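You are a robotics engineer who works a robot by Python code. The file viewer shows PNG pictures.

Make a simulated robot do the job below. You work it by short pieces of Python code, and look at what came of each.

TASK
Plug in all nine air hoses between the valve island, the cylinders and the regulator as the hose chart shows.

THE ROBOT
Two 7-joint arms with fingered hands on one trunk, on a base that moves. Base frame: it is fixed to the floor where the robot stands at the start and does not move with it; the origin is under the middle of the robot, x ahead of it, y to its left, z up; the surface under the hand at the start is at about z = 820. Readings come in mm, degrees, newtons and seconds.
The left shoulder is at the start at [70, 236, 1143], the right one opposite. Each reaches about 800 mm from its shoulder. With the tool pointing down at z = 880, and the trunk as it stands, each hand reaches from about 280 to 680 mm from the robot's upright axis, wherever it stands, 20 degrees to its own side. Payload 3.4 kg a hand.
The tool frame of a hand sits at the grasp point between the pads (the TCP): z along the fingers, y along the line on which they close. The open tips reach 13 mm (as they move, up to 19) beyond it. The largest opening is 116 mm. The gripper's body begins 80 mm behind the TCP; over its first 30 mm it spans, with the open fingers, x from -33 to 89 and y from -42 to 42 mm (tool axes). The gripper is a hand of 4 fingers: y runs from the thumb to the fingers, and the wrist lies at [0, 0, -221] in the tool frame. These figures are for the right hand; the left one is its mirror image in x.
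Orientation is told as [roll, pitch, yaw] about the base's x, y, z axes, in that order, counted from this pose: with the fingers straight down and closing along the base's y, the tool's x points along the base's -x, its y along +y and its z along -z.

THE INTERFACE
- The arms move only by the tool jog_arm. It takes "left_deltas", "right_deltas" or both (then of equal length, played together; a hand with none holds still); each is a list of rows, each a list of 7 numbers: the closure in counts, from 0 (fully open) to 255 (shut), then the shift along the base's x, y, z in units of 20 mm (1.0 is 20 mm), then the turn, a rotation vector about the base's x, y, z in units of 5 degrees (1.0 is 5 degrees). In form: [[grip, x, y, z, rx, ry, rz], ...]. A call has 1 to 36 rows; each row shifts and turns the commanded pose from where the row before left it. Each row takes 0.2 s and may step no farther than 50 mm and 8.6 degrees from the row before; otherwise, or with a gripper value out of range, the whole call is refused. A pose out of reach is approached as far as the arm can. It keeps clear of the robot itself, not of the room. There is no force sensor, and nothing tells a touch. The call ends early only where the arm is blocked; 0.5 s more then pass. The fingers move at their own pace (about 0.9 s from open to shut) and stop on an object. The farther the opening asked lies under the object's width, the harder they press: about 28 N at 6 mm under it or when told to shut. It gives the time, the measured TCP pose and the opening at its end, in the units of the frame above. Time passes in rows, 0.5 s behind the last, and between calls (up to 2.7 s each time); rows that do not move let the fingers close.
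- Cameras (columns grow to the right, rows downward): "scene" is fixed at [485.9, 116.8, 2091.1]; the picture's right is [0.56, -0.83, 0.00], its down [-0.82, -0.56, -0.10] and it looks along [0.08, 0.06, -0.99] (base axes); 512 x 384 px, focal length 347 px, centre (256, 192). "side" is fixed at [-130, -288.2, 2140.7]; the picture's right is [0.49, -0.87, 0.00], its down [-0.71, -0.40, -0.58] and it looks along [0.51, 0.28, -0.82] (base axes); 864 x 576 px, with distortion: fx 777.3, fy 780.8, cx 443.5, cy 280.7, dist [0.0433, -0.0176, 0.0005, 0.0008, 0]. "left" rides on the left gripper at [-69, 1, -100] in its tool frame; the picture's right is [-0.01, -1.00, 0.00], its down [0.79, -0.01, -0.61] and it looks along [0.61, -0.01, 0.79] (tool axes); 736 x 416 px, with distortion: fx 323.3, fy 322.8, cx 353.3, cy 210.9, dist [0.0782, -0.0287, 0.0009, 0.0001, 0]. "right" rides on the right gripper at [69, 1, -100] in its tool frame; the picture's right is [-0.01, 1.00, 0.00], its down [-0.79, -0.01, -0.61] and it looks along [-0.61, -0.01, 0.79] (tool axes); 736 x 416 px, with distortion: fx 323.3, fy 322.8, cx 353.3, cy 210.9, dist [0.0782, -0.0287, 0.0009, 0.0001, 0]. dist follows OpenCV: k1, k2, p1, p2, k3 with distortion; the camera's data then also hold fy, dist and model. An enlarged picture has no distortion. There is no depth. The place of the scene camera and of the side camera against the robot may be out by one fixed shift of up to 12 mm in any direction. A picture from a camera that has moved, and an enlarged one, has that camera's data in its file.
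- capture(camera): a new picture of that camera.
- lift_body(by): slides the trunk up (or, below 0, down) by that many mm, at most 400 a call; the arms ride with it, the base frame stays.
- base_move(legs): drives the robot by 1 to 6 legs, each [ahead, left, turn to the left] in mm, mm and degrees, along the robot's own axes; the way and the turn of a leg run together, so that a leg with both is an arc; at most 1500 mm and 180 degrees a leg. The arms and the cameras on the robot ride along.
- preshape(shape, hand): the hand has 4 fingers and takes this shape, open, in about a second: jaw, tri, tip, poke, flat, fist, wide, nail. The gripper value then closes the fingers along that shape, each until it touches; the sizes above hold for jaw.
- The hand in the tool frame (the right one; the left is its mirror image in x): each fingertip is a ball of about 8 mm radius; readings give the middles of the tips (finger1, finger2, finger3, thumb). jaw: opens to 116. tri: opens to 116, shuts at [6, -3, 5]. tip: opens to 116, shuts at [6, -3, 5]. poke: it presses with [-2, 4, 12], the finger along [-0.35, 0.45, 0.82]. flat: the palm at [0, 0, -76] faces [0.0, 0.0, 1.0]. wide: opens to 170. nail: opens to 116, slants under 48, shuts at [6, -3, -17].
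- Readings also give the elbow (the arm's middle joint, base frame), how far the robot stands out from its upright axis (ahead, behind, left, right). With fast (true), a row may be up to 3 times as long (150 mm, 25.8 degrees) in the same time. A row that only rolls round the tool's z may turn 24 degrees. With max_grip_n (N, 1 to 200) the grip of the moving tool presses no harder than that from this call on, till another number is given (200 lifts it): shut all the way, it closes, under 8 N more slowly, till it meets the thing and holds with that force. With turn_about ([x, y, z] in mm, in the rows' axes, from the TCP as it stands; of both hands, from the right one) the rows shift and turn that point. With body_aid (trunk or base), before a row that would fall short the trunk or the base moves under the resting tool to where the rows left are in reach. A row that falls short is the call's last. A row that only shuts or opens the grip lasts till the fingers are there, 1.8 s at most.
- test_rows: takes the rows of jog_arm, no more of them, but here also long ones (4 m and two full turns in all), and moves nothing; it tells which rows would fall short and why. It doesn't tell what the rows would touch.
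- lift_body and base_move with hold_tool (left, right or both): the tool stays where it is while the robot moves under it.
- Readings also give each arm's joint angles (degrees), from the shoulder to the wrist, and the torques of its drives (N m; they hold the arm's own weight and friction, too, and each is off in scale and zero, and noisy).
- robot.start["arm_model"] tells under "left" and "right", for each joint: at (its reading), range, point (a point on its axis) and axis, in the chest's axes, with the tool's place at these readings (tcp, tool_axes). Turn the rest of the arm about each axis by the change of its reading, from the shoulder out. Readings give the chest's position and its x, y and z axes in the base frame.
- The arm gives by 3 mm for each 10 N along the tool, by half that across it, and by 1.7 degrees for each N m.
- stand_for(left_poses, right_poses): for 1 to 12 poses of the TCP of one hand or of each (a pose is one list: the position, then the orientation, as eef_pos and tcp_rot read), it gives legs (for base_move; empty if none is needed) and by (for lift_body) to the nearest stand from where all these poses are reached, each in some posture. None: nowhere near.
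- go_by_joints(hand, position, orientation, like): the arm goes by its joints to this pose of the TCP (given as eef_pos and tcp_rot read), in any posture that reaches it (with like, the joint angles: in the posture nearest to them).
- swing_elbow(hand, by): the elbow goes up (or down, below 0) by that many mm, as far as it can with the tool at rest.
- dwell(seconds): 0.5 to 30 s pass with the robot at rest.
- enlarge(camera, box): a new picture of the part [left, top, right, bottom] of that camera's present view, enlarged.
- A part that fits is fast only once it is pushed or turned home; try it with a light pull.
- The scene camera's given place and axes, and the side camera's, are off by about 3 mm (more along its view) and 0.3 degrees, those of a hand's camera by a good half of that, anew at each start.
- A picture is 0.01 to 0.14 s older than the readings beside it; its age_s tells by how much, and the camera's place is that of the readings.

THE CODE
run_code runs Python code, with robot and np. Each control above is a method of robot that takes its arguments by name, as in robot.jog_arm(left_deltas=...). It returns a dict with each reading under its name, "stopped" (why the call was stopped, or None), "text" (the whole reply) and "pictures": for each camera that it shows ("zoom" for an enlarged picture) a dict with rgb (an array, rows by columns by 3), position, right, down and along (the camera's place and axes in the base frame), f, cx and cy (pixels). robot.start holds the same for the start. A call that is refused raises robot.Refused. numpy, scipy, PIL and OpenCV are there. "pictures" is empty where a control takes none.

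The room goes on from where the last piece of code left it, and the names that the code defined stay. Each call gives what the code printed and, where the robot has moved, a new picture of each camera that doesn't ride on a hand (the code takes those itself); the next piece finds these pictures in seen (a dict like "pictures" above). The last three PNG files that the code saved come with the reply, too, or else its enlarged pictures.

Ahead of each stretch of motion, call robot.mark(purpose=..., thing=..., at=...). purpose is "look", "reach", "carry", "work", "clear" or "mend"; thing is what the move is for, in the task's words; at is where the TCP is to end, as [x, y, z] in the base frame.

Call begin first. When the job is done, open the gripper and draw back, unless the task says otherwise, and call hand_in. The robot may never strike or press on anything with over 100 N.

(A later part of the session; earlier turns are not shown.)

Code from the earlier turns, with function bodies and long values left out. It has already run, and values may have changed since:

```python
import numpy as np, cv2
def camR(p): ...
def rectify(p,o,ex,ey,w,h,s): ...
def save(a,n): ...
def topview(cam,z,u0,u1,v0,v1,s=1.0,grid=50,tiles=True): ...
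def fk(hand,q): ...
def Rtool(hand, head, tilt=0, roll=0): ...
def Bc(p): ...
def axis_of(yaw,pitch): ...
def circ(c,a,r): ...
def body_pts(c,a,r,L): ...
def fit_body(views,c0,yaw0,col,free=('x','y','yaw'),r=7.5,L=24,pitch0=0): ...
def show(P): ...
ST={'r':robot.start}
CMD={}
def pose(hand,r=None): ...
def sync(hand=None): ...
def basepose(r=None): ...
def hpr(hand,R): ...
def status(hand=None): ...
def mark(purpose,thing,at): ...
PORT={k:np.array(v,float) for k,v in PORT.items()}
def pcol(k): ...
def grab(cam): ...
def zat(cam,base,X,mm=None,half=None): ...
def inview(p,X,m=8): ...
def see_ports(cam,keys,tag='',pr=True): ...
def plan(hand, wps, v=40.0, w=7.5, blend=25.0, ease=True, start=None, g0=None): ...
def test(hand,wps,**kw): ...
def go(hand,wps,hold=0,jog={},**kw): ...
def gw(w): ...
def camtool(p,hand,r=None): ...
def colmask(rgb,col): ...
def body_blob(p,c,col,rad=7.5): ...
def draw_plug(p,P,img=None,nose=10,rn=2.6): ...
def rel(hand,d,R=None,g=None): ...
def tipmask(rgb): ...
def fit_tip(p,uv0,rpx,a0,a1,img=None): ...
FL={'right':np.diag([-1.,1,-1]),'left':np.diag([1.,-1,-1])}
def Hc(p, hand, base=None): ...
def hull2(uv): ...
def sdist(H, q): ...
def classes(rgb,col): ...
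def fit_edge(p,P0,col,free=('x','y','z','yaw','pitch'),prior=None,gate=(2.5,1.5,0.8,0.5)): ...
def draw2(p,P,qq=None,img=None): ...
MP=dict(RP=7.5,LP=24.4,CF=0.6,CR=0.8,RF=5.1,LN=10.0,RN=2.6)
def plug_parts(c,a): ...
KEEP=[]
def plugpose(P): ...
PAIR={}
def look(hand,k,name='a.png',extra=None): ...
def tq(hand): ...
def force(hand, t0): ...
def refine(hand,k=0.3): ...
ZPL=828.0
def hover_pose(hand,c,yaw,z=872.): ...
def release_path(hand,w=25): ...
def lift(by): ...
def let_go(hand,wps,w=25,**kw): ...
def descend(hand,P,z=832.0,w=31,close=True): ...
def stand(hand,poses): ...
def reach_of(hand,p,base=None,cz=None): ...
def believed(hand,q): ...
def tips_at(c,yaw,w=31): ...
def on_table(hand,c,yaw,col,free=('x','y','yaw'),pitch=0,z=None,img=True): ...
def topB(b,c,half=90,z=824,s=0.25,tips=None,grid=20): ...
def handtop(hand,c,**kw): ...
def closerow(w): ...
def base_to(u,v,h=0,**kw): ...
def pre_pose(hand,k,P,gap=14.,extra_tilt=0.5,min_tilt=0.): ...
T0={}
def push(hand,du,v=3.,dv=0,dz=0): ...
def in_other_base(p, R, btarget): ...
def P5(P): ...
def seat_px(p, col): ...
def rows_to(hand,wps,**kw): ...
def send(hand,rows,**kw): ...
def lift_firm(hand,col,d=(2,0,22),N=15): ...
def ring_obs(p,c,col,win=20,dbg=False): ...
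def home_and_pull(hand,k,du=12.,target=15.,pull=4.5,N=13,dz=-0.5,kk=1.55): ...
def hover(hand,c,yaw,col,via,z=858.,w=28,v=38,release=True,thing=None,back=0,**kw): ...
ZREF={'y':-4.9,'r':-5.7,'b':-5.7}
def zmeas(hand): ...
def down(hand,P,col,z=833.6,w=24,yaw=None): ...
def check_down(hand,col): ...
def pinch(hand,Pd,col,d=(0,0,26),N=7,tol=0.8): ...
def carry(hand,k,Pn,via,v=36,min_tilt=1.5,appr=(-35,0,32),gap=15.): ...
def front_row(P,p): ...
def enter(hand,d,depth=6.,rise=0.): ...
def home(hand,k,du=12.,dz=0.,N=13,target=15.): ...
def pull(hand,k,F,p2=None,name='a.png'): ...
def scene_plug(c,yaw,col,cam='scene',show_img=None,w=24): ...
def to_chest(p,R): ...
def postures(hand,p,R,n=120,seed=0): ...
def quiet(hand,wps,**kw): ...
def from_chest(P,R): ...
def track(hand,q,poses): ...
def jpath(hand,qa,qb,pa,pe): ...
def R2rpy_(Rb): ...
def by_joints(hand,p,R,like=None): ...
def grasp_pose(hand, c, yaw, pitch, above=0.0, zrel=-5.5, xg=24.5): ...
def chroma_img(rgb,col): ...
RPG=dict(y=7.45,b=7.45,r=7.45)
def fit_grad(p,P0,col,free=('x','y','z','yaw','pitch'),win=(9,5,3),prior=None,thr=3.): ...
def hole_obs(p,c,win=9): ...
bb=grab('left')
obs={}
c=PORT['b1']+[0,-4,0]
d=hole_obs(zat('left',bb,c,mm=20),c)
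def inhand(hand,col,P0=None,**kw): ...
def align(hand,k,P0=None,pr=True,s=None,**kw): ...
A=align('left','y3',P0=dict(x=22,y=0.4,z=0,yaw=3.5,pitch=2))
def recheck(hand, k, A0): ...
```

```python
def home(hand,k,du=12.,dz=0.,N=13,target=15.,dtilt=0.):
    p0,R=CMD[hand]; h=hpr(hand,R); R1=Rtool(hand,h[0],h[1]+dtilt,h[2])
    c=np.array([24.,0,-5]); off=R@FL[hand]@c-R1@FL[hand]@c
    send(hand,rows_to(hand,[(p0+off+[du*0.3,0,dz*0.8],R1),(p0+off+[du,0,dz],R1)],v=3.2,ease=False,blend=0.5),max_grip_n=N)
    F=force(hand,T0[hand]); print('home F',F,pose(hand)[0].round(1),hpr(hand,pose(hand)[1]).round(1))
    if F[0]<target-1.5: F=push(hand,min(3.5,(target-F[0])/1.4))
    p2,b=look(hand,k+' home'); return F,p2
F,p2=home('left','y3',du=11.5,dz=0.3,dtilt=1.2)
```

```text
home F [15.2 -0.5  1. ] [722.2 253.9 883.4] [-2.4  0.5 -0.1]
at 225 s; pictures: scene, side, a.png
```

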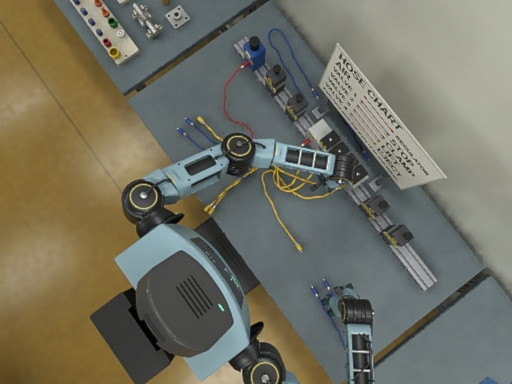

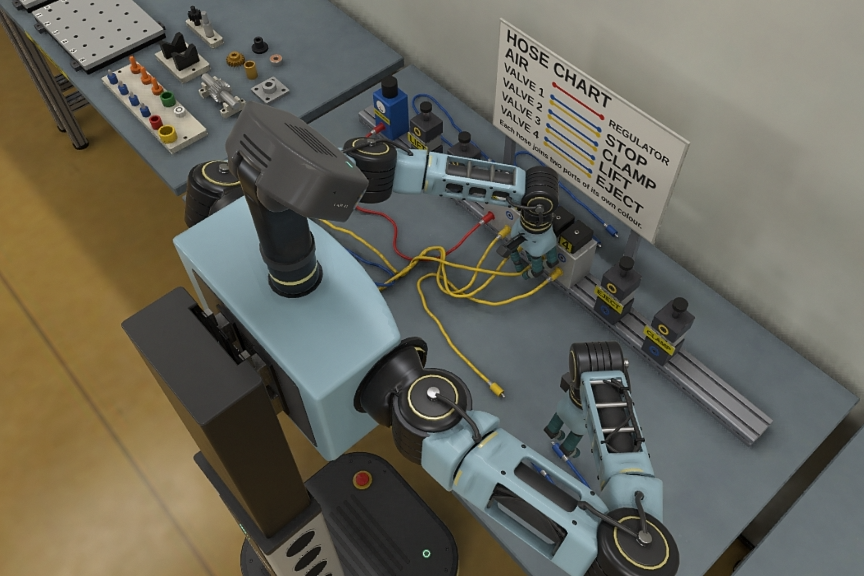

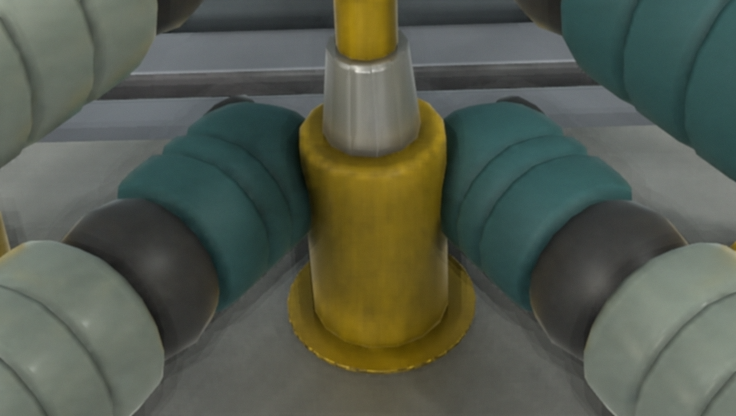

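```python
F=push('left',2.5); p2b,_=look('left','y3 home2')
F2=pull('left','y3',F,p2b); 
save(np.hstack([p2['rgb'][:,200:560],p2b['rgb'][:,200:560],KEEP[-1][2]['rgb'][:,200:560],KEEP[44][2]['rgb'][:,200:560]]),'a.png')
```

```text
push 2.5 F [21.4 -1.6  1. ] tcp [722.8 252.6 883.3] None
push -12.0 F [-3.6  1.2 -0.5] tcp [721.3 254.7 883.5] None
at 227 s; pictures: scene, side, a.png
```

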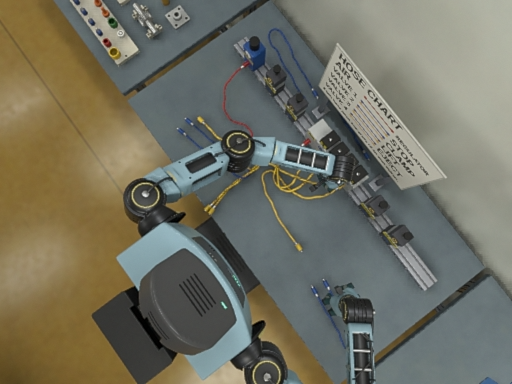

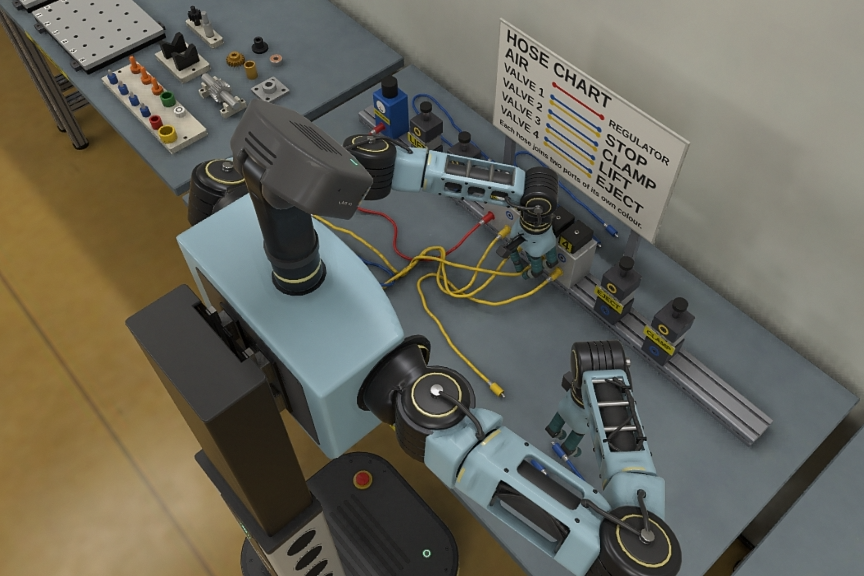

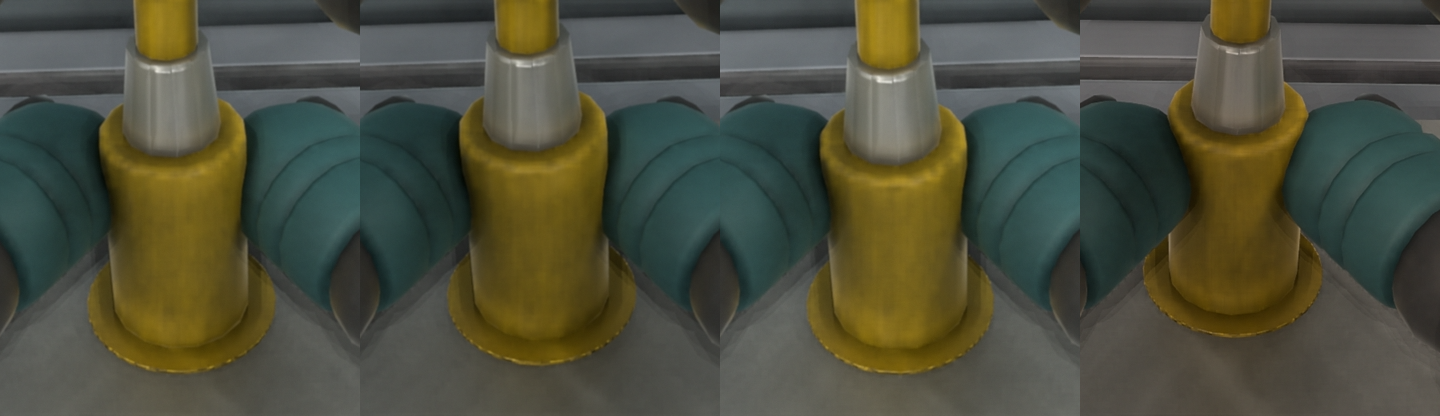

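```python
im=topview('scene',828,300,1000,-330,950,s=1.0,tiles=4); save(im,'top.png')
im=topview('scene',828,310,600,330,900,s=0.45,tiles=6); save(im,'top2.png')
```

```text
at 227 s; pictures: top.png, top2.png
```

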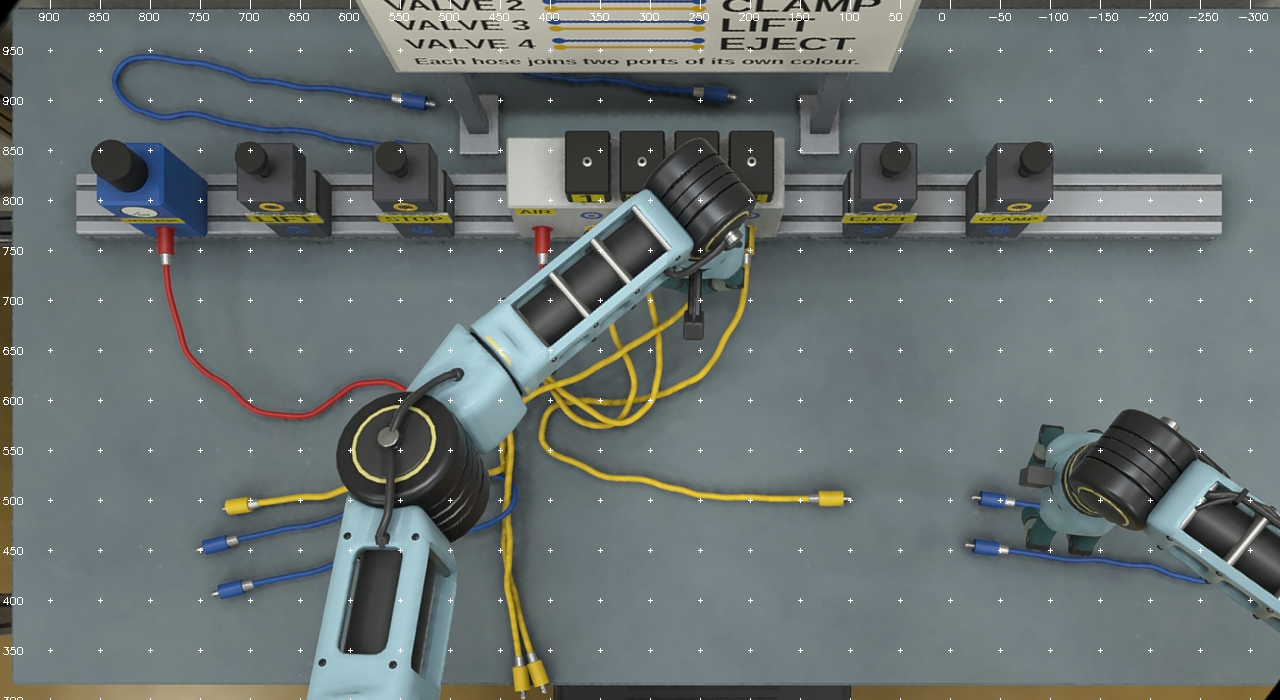

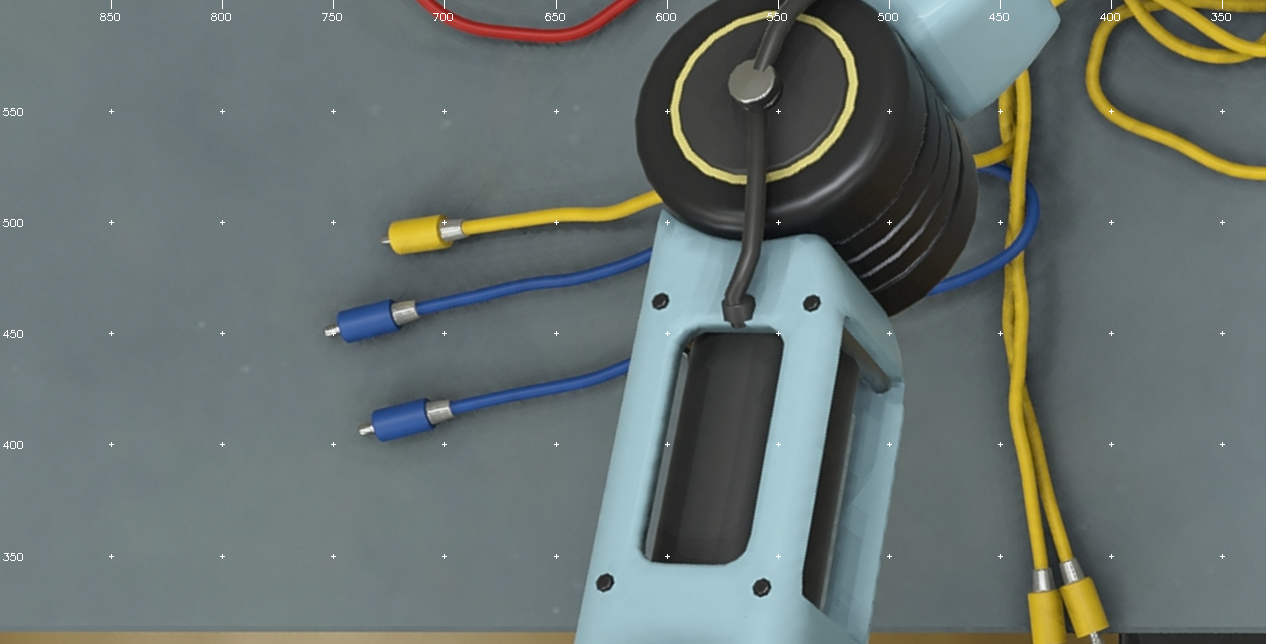

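```python
TILT=-1.8
Pi=scene_plug([456,735],102,'b'); Po=scene_plug([411,720],102,'b')
for name,P in(('inner',Pi),('outer',Po)):
    g,R=hover_pose('left',[P['x'],P['y']],P['yaw'],834.)
    S=postures('left',g,R,n=120); S=S[np.argsort(S[:,9])]
    print(name,g.round(0),len(S))
    for s in S[::max(1,len(S)//14)]: print('   ',s[:7].round(0),from_chest(s[7:],np.eye(3))[0].round(0))
p0,Rc=CMD['left']
for P in (Pi,Po):
  for hs in ((30,70),(-90,-180)):
    g,R=hover_pose('left',[P['x'],P['y']],P['yaw'],860.)
    wps=[(p0+[-25,0,30],Rc),((620,400,960),Rtool('left',hs[0],0)),((520,600,960),Rtool('left',hs[1],0)),(g+[0,0,40],R),(g,R),(g-[0,0,26],R)]
    rows=plan('left',wps,v=45,w=8.5,blend=15)[0]
    if len(rows)>36: rows=plan('left',wps,v=80,w=16,blend=15)[0]
    print(hs,len(rows),robot.test_rows(left_deltas=rows)['text'].split('\n')[0][:400])
```

```text
scene {'x': 455.54, 'y': 734.16, 'z': 828.0, 'yaw': 103.62, 'pitch': 0.0, 'r': 7.5, 'L': 23.7, 'rms': 0.4}
scene {'x': 411.16, 'y': 718.63, 'z': 828.0, 'yaw': 104.1, 'pitch': 0.0, 'r': 7.5, 'L': 23.7, 'rms': 0.41}
inner [461. 710. 834.] 91
    [ -10.    9.   41.  109.   16. -108.  -21.] [221. 537. 993.]
    [ -19.   22.   33.  109. -149.  102.  172.] [ 185.  590. 1018.]
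    [-40.  53.  24. 109.  58. -79.  15.] [ 164.  700. 1126.]
    [-66.  75.  32. 109.  73. -59.  24.] [ 201.  741. 1215.]
    [  81.   98. -122.  109. -101.   51. -153.] [ 225.  748. 1248.]
    [  69.   98. -111.  109. -100.   49. -153.] [ 231.  748. 1254.]
    [ 45.  97. -89. 109.  82. -47.  28.] [ 240.  748. 1264.]
    [ 97.   3. 134. 109.  99.  48.  81.] [ 517.  508. 1270.]
    [  6.  99. -54. 109.  85. -41.  29.] [ 258.  747. 1282.]
    [168.  78. 141. 109.  88. -37.  29.] [ 274.  744. 1296.]
    [105.  13. 141. 109.  90.  36.  80.] [ 504.  551. 1307.]
    [ 113.   23.  147.  109. -101.  -24.  -98.] [ 480.  594. 1334.]
    [-47. 127. -24. 109. 126. -13.  12.] [ 375.  699. 1348.]
    [-50. 132. -25. 109. -31.   9. 172.] [ 395.  685. 1351.]
    [-53. 135. -25. 109.  -8.   8. 151.] [ 407.  674. 1353.]
    [-54. 138. -26. 109.  12.   8. 134.] [ 417.  667. 1353.]
outer [417. 694. 834.] 88
    [ -16.    3.   45.  117.   15. -108.  -25.] [189. 507. 992.]
    [ -29.   17.   37.  117. -148.  101.  172.] [ 141.  572. 1025.]
    [ 52. -22. 100. 117. 133.  89.  94.] [ 449.  400. 1092.]
    [ 74. -14. 119. 117. 120.  72.  81.] [ 502.  433. 1173.]
    [  78.  106. -122.  117. -108.   50. -150.] [ 190.  743. 1256.]
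    [  70.  105. -116.  117. -107.   47. -149.] [ 197.  744. 1264.]
    [ 99.   6. 137. 117. 106.  45.  68.] [ 515.  521. 1280.]
    [ 29. 103. -80. 117.  77. -39.  34.] [ 231.  746. 1294.]
    [   5.  105.  -61.  117. -100.   33. -144.] [ 253.  744. 1310.]
    [109.  17. 143. 117. 100.  32.  63.] [ 494.  571. 1320.]
    [118.  30. 147. 117.  93.  18.  60.] [ 459.  622. 1347.]
    [ 142.   57.  147.  117.  -89.   11. -139.] [ 347.  711. 1352.]
    [-48. 132. -31. 117. 131.  -2.   8.] [ 389.  686. 1359.]
    [ -49.  134.  -31.  117. -164.   -1.  -56.] [ 394.  682. 1359.]
    [-49. 134. -31. 117.  31.   1. 109.] [ 396.  681. 1359.]
(30, 70) 17 left hand would fall short: row 8, 9, 10, 11 (row 8: joint 6, 7 at its end (1 is at the shoulder); short by 43.0 mm and 8.0 degrees; another posture of the arm reaches the last pose; with body_aid the robot looks for a place from which the rows are in reach)
(-90, -180) 34 every row is in reach
(30, 70) 17 left hand would fall short: row 8, 9, 10, 11, 12, 13 (row 8: joint 6, 7 at its end (1 is at the shoulder); short by 43.0 mm and 8.0 degrees; another posture of the arm reaches the last pose; with body_aid the robot looks for a place from which the rows are in reach)
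(-90, -180) 34 every row is in reach
at 227 s; pictures: scene, side, 841_zoom.png, 843_zoom.png
```

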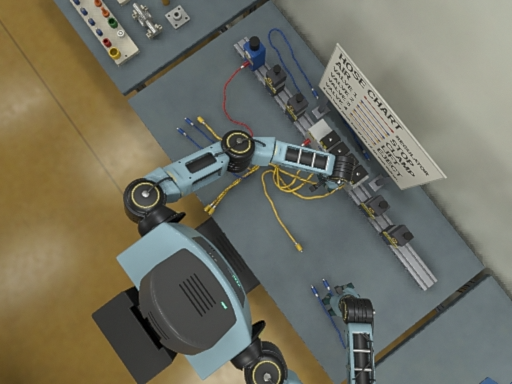

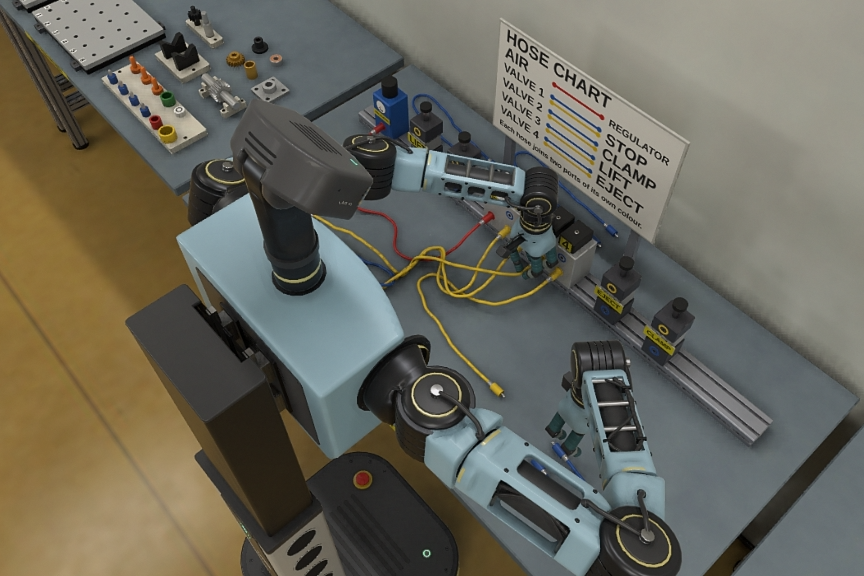

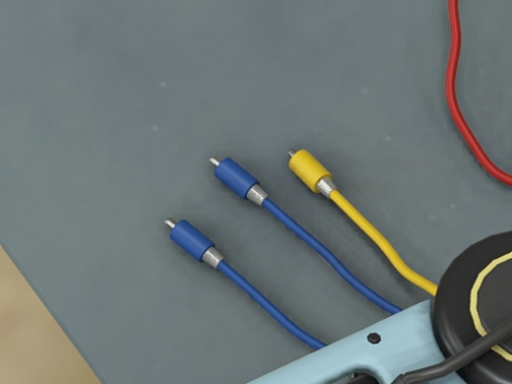

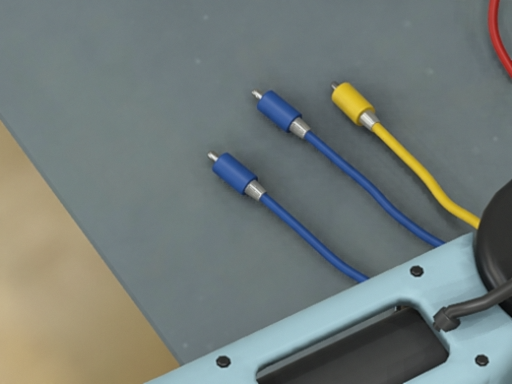

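```python
def testseq(hand,wps,n=34):
    # whole sequence in at most 36 long rows
    v,w=45.,8.5
    for i in range(30):
        rows=plan(hand,wps,v=v,w=w,blend=10,ease=False)[0]
        if len(rows)<=36: break
        v*=1.08; w*=1.08
    return '%d %s'%(len(rows),robot.test_rows(**{hand+'_deltas':rows})['text'].split('\n')[0][:420])
g,R=hover_pose('left',[Po['x'],Po['y']],Po['yaw'],860.)
w1=[(p0+[-30,0,35],Rc),((620,380,960),Rtool('left',-70,0)),((500,580,950),Rtool('left',-170,0)),(g+[0,0,40],R),(g,R),(g-[0,0,26],R)]
pp,pR=pre_pose('left','b1',dict(x=24,y=0,z=-5,yaw=0,pitch=2))
w2=[(g+[0,-10,50],R),((440,580,980),Rtool('left',-185,0)),((490,420,990),Rtool('left',-105,0)),((610,350,975),Rtool('left',-35,0)),(pp+[-30,0,20],pR),(pp,pR),(pp+[24,0,0],pR)]
print(testseq('left',w1+w2))
```

```text
36 left hand would fall short: row 24, 25, 26 (row 24: joint 4 at its end (1 is at the shoulder); short by 30.0 mm and 15.0 degrees; another posture of the arm reaches the last pose; with body_aid the robot looks for a place from which the rows are in reach)
at 227 s; pictures: scene, side
```

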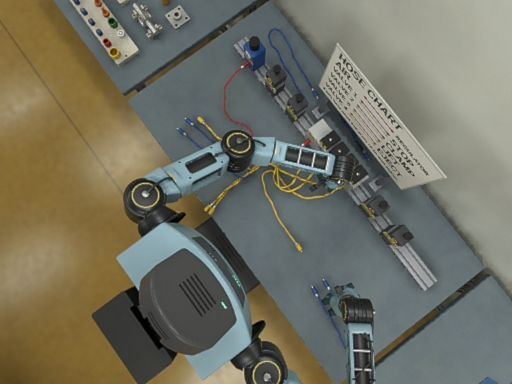

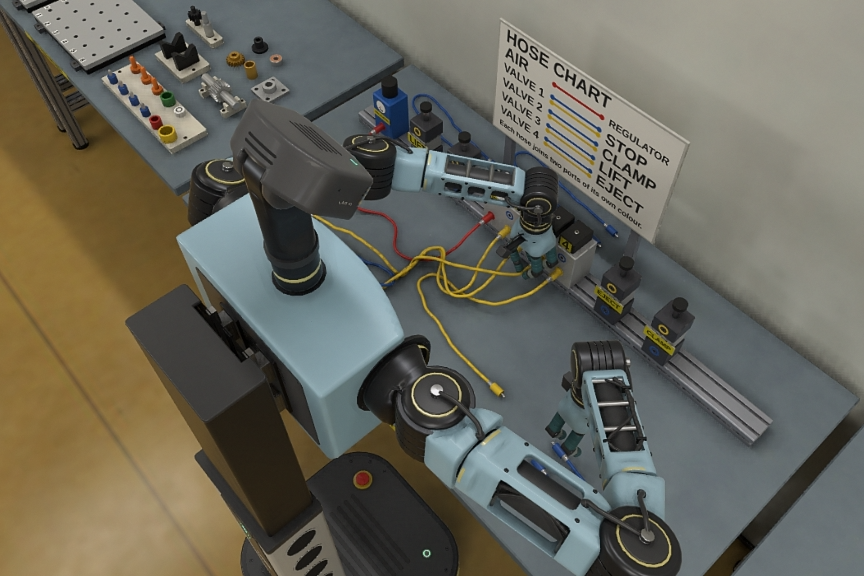

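```python
w2=[(g+[5,-5,50],R),((475,600,960),Rtool('left',-190,0)),((520,430,975),Rtool('left',-110,0)),((615,345,970),Rtool('left',-35,0)),(pp+[-30,0,20],pR),(pp,pR),(pp+[24,0,0],pR)]
t=testseq('left',w1+w2); print(t)
def on_table(hand,c,yaw,col,free=('x','y','yaw'),pitch=0,z=None,img=True):
    b=believed(hand,grab(hand)); c=np.array([c[0],c[1],z or ZPL]); p=believed(hand,zat(hand,b,c,mm=45))
    try: P0=fit_body([p],c,yaw,col,('x','y','yaw'),r=7.5,L=23.7)
    except Exception as e: P0=dict(rms=9)
    if not P0['rms']<0.8 or abs((P0['yaw']-yaw+180)%360-180)>25: P0=dict(x=c[0],y=c[1],z=c[2],yaw=yaw,pitch=pitch); win=(25,14,7,3)
    else: win=(9,5,3)
    P,qq=fit_grad(p,P5(P0),col,free=free,win=win)
    Pz,q2=fit_grad(p,P,col,win=(5,3))
    print('plug',show(P),'\nfree',show(Pz)); KEEP.append(('table',ST['r'],p))
    if img: save(np.vstack([b['rgb'],draw2(p,Pz,q2)]),'a.png')
    P['free']=Pz; return P
if 'every row' in t:
    wps=[(p0+[-12,0,22],Rc,gw(25)),(p0+[-45,15,55],Rtool('left',-12,0),gw(26))]+[(a,b,gw(28)) for a,b in w1[1:5]]
    print(quiet('left',wps,v=44,w=8.4,blend=15))
    mark('reach','blue hose plug',g)
    let_go('left',wps,v=44,w=8.4,blend=15); status('left'); print(refine('left',0.6))
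    P=on_table('left',[Po['x'],Po['y']],Po['yaw'],'b')
    im=topview('scene',828,300,800,150,800,s=0.55,tiles=6); save(im,'top.png')
```

```text
36 every row is in reach
33 every row is in reach
t 237.4 stopped None base [174.  240.2   0.3] chest z 1258.4
left [416.  695.3 861.5] head,tilt,roll [104.4  -1.5   0.4] w 27.4 err [-1.3  0.9  1.5] q [56, 108, -100, 121, -103, 49, -149] elbow [ 192.  741. 1288.]
[-2.2  1.2  0.9]
plug {'x': 413.61, 'y': 713.79, 'z': 828.0, 'yaw': 104.3, 'pitch': 0.0, 'rms': 0.11, 'n': 343.0} 
free {'x': 413.48, 'y': 714.32, 'z': 827.39, 'yaw': 104.31, 'pitch': 1.39, 'rms': 0.06, 'n': 336.0}
at 237 s; pictures: scene, side, a.png, top.png
```

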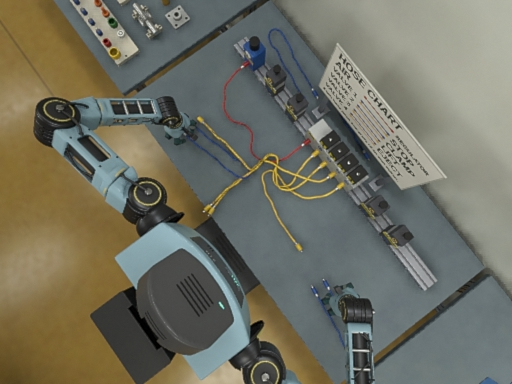

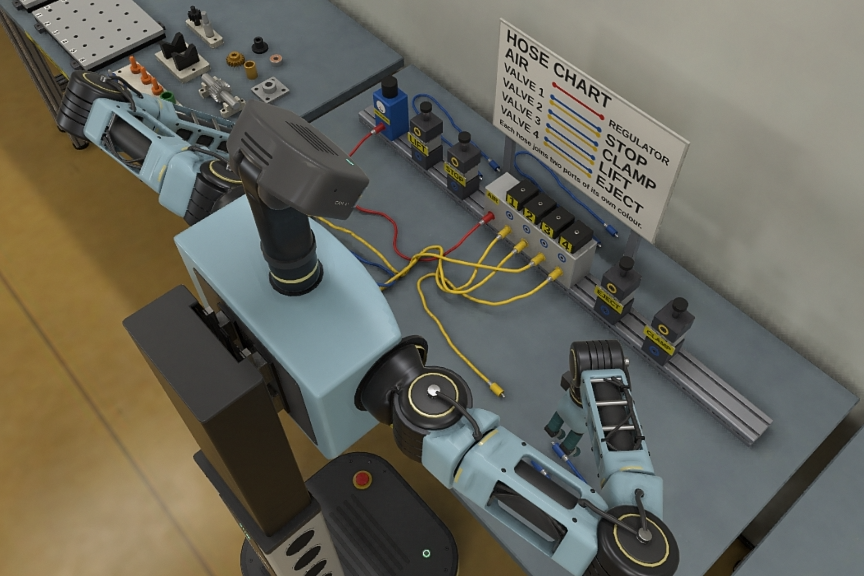

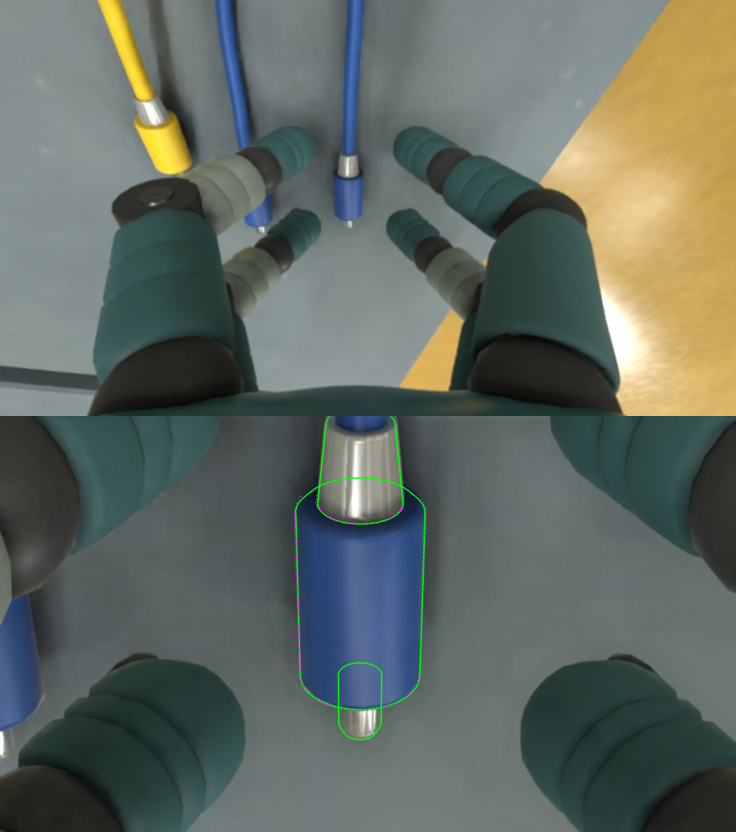

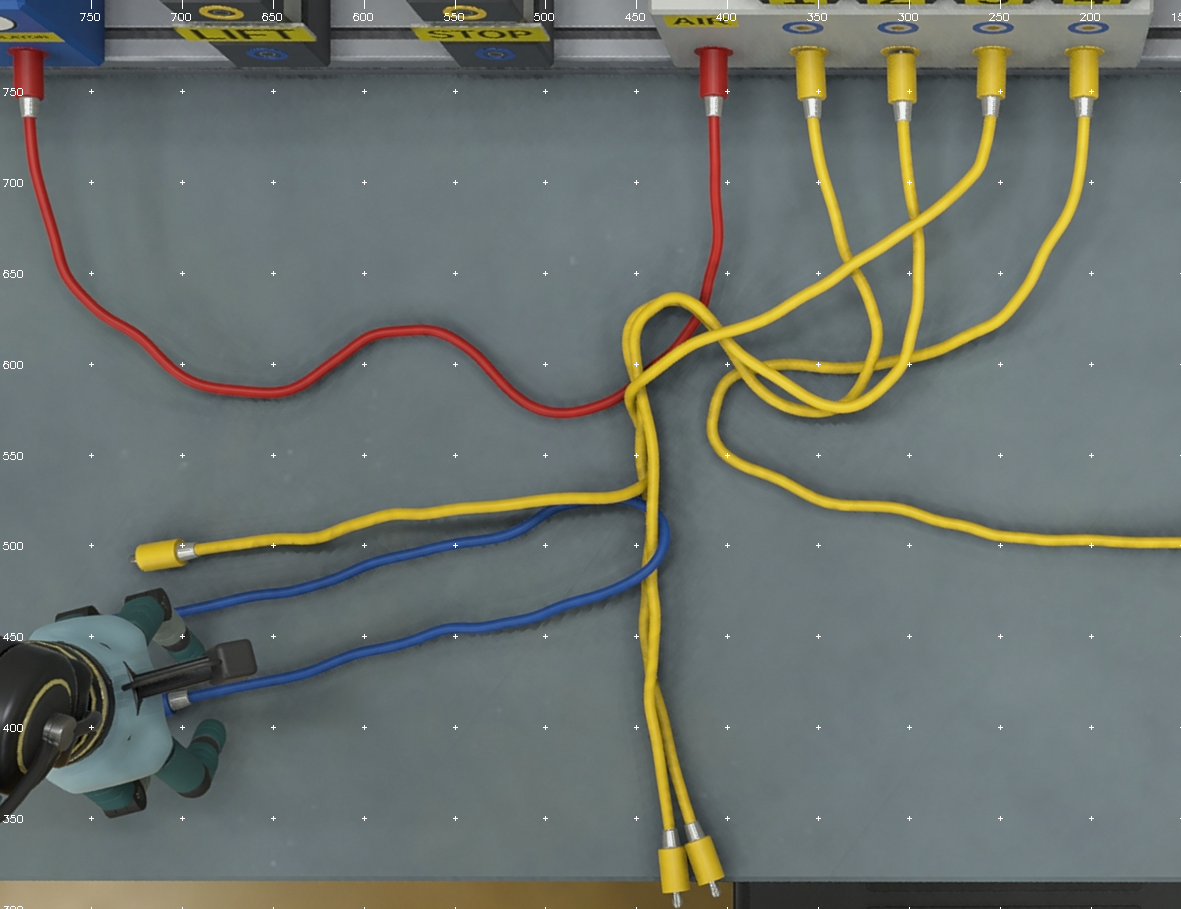

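```python
sd=grab('side'); sc=grab('scene')
a=zat('side',sd,np.array([745,305,885.]),half=72)['rgb']; save(a,'a.png')
ims=[]
for k in('air','y1','y2','y3','y4'):
    p=zat('scene',sc,PORT[k]-[12,0,0],half=43); ims.append(rectify(p,[775,PORT[k][1]+22,883.5],[0,-1,0],[-1,0,0],220,300,0.2))
save(np.hstack(ims),'b.png')
```

```text
at 237 s; pictures: a.png, b.png
```

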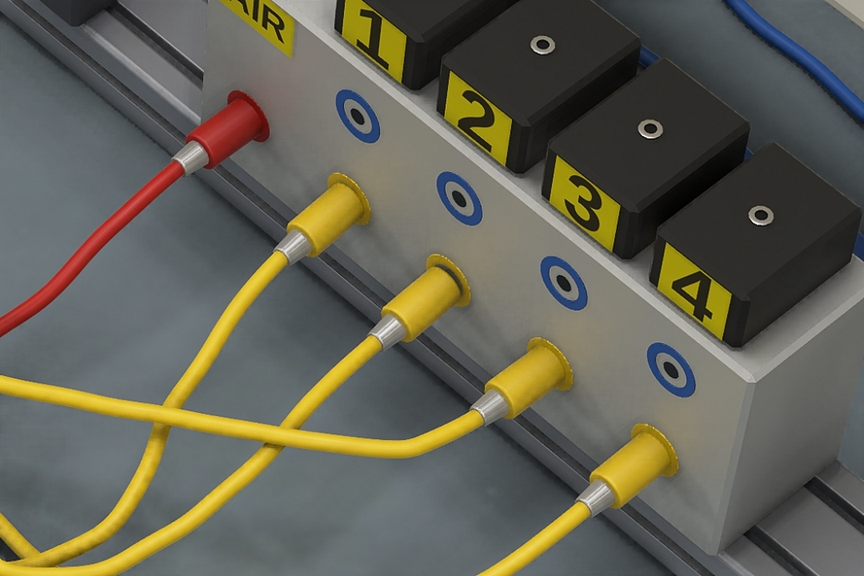

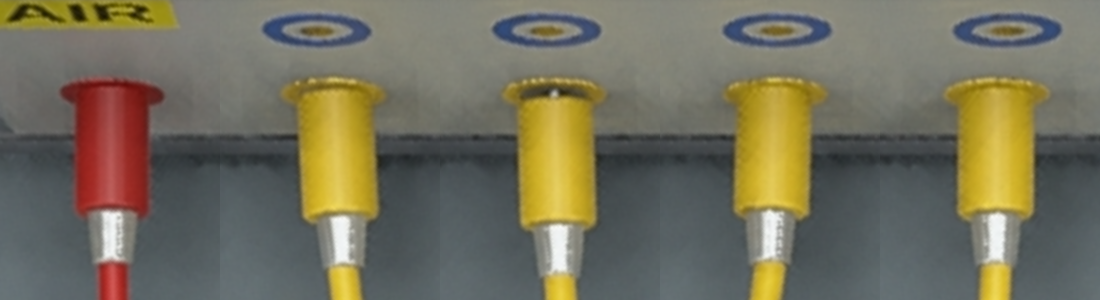

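```python
PL=P
Pr=scene_plug([501,-40],82,'b')
g,R=hover_pose('right',[Pr['x'],Pr['y']],Pr['yaw'],860.)
pp,pR=pre_pose('right','CLAMPb',dict(x=24,y=0,z=-5,yaw=0,pitch=2))
print(testseq('right',[(g,R),(g-[0,0,26],R),(g+[0,0,40],R),((590,-70,920),Rtool('right',30,0)),(pp+[-25,0,10],pR),(pp,pR),(pp+[24,0,0],pR)]))
P=hover('right',[Pr['x'],Pr['y']],Pr['yaw'],'b',[],z=860,release=False,v=30)
```

```text
scene {'x': 500.65, 'y': -41.94, 'z': 828.0, 'yaw': 82.78, 'pitch': 0.0, 'r': 7.5, 'L': 23.7, 'rms': 0.24}
15 every row is in reach
4 rows: every row is in reach
right fingertips at the last pose, as now bent (base frame): [[420.0, -232.0, 855.0], [436.0, -198.0, 854.0], [476.0, -218.0, 855.0], [459.0, -252.0, 856.0]]
t 238.9 stopped None base [174.  240.2   0.3] chest z 1258.4
right [498.  -65.3 862.5] head,tilt,roll [82.8 -1.9  0.2] w 28.9 err [0.5 1.4 2.5] q [76, 79, -111, 126, 64, -65, -119] elbow [ 319. -262. 1226.]
[0.8 1.5 2.6]
plug {'x': 500.8, 'y': -40.93, 'z': 828.0, 'yaw': 82.33, 'pitch': 0.0, 'rms': 0.12, 'n': 344.0} 
free {'x': 500.9, 'y': -39.79, 'z': 826.59, 'yaw': 82.26, 'pitch': 1.57, 'rms': 0.05, 'n': 326.0}
at 239 s; pictures: scene, side, a.png
```

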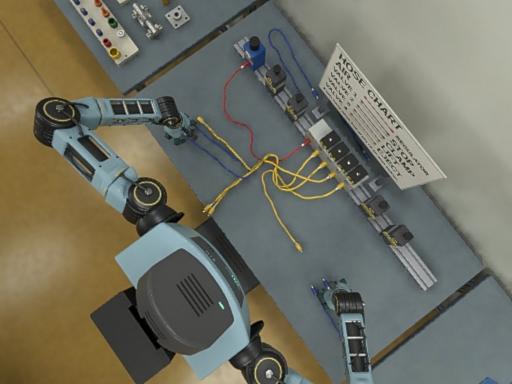

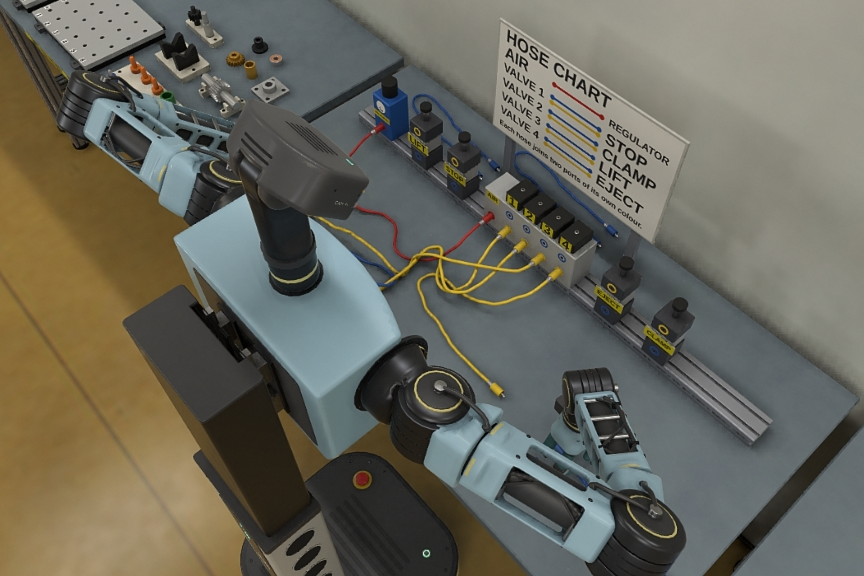

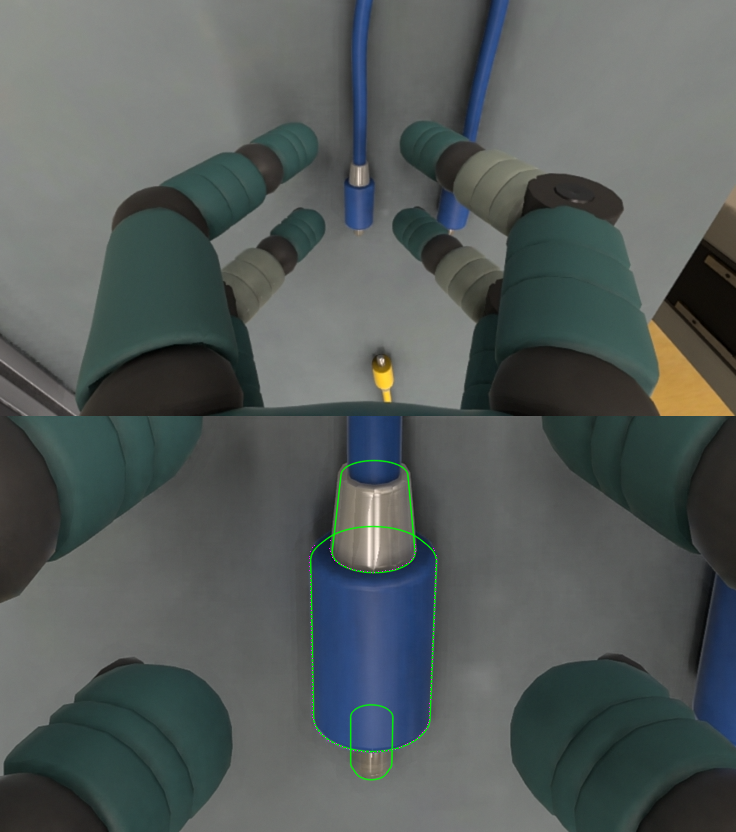

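```python
ZREF['b']=ZREF['y']=-5.3
def down2(hand,P,col,w=22,extra=0.):
    Fr=P['free']; k=0.7; Q=dict(P); 
    for a in 'xy': Q[a]=k*Fr[a]+(1-k)*P[a]
    z=k*Fr['z']+(1-k)*828+5.6+extra
    return down(hand,Q,col,z=z,w=w)
XG=24.5
Pd=down2('right',P,'b'); status('right')
```

```text
down {'x': 25.27, 'y': -0.72, 'z': -4.55, 'yaw': 0.07, 'pitch': 2.35, 'rms': 0.07, 'n': 298.0} z 833.7 F [-0.8  0.1 -4. ]
t 240.2 stopped None base [174.  240.2   0.3] chest z 1257.8
right [496.8 -66.7 833.6] head,tilt,roll [82.3 -1.5  0.2] w 21.9 err [-0.8 -2.3  1. ] q [72, 76, -113, 122, 62, -61, -117] elbow [ 328. -253. 1221.]
at 240 s; pictures: scene, side, a.png
```

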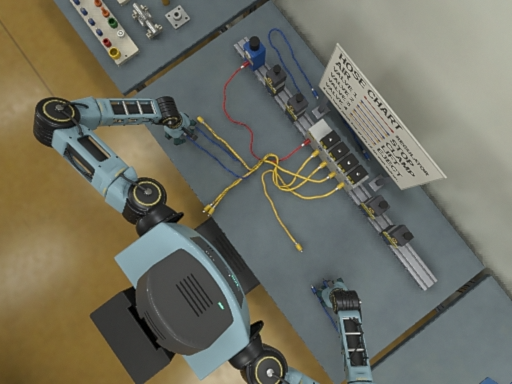

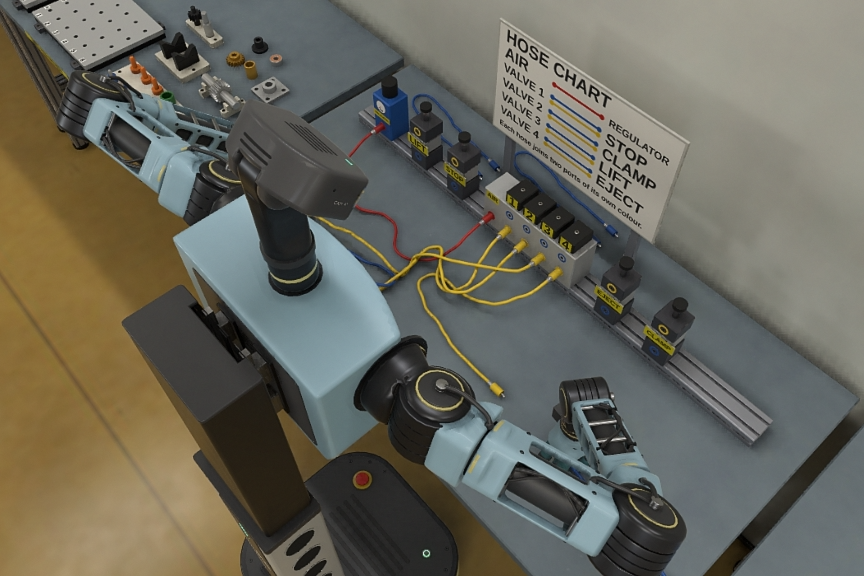

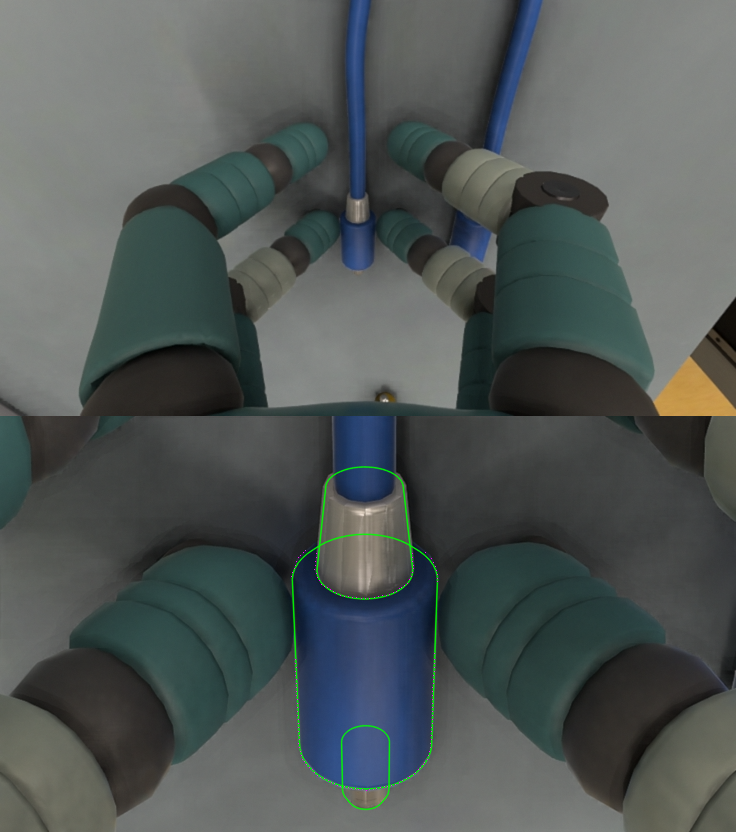

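```python
NAME={'y':'yellow hose plug','b':'blue hose plug','r':'red hose plug'}
def take(hand,col,Pd,d=(0,0,30),R=None):
    send(hand,[[255.,0,0,0,0,0,0]],max_grip_n=5); print('closed',ST['r'][hand+'_fingertips'])
    Pa,p,b,qq=inhand(hand,col,P5(Pd)); print(show(Pa)); im1=draw2(p,Pa,qq)
    if not(Pa['rms']<0.2 and Pa['n']>150 and -8<Pa['z']<1): save(np.vstack([b['rgb'],im1]),'a.png'); return None
    mark('carry',NAME[col],CMD[hand][0]+d)
    send(hand,rows_to(hand,[rel(hand,[0,0,8]),rel(hand,d,R)],v=13,ease=False,blend=3))
    Pn,p,b,qq=inhand(hand,col,P5(Pa)); print('lifted',show(Pn)); save(np.vstack([b['rgb'],draw2(p,Pn,qq)]),'a.png')
    return Pn if (Pn['rms']<0.2 and Pn['n']>150 and -7.5<Pn['z']<1.5) else None
def carry(hand,k,Pn,via,v=36,min_tilt=0.5,appr=(-28,0,14),gap=14.,off=(0,0,0),w=7.5):
    pp,pR=pre_pose(hand,k,Pn,min_tilt=min_tilt,gap=gap); pp=pp+off
    wps=list(via)+[(pp+appr,pR)]
    rows,e,g,_=plan(hand,wps,v=v,w=w,blend=20); rows2,e2,g,_=plan(hand,[(pp+[appr[0]*0.35,appr[1]*0.2,0],pR),(pp,pR)],v=11,ease=False,blend=4,start=e)
    rows=rows+rows2
    if len(rows)<=36:
        t=robot.test_rows(**{hand+'_deltas':rows})['text'].split('\n')[0]
    else: t=testseq(hand,wps+[(pp,pR)])
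    if 'every row' not in t: print(t); return None
    mark('carry',NAME[pcol(k)],pp)
    for i in range(0,len(rows),36): send(hand,rows[i:i+36])
    CMD[hand]=e2; status(hand); print(ST['r'][hand+'_fingertips'])
    A=align(hand,k,P0=P5(Pn)); save(np.vstack([A['full'],A['img']]),'a.png'); return A
PORT['CLAMPb']=np.array([754.5,-33,879.7]); PORT['CLAMPy']=np.array([754.5,-33,953.7]); PORT['STOPb']=np.array([754.5,516,879.7]); PORT['STOPy']=np.array([754.5,516,953.7])
for k in('LIFT','EJECT'): PORT[k+'b'][2]=879.7; PORT[k+'y'][2]=953.7
Pn=take('right','b',Pd)
if Pn: A=carry('right','CLAMPb',Pn,[((540,-75,905),Rtool('right',55,0)),((620,-55,905),Rtool('right',15,0.5))],v=30)
```

```text
closed [[19.4, 8.6, 6.6], [-19.4, 12.5, 5.4], [-19.7, -13.2, 4.5], [18.7, -8.2, 6.2]]
{'x': 25.46, 'y': -0.66, 'z': -6.39, 'yaw': -0.3, 'pitch': 4.59, 'rms': 0.07, 'n': 244.0}
lifted {'x': 23.52, 'y': -0.9, 'z': -4.81, 'yaw': -0.58, 'pitch': 2.54, 'rms': 0.08, 'n': 248.0}
t 246.6 stopped None base [174.  240.2   0.3] chest z 1254.0
right [693.4 -32.7 881. ] head,tilt,roll [0.5 0.6 0. ] w 0.0 err [-2.5 -0.4 -2.2] q [79, 48, -101, 82, 84, -70, -54] elbow [ 444. -177. 1209.]
[[19.4, 8.6, 6.6], [-19.4, 12.5, 5.4], [-19.2, -12.8, 4.9], [17.7, -7.8, 6.1]]
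plug {'x': 23.51, 'y': -0.83, 'z': -5.16, 'yaw': -0.81, 'pitch': 1.44, 'rms': 0.06, 'n': 247.0} axis yaw,pitch [-0.2  2. ]
ring [754.5 -32.7 881.7] r 10.6 cov 1.0 hole None scale ring/pair 0.9952593546047891 None port-nose [14.95 -2.36  2.86]
at 247 s; pictures: scene, side, a.png
```

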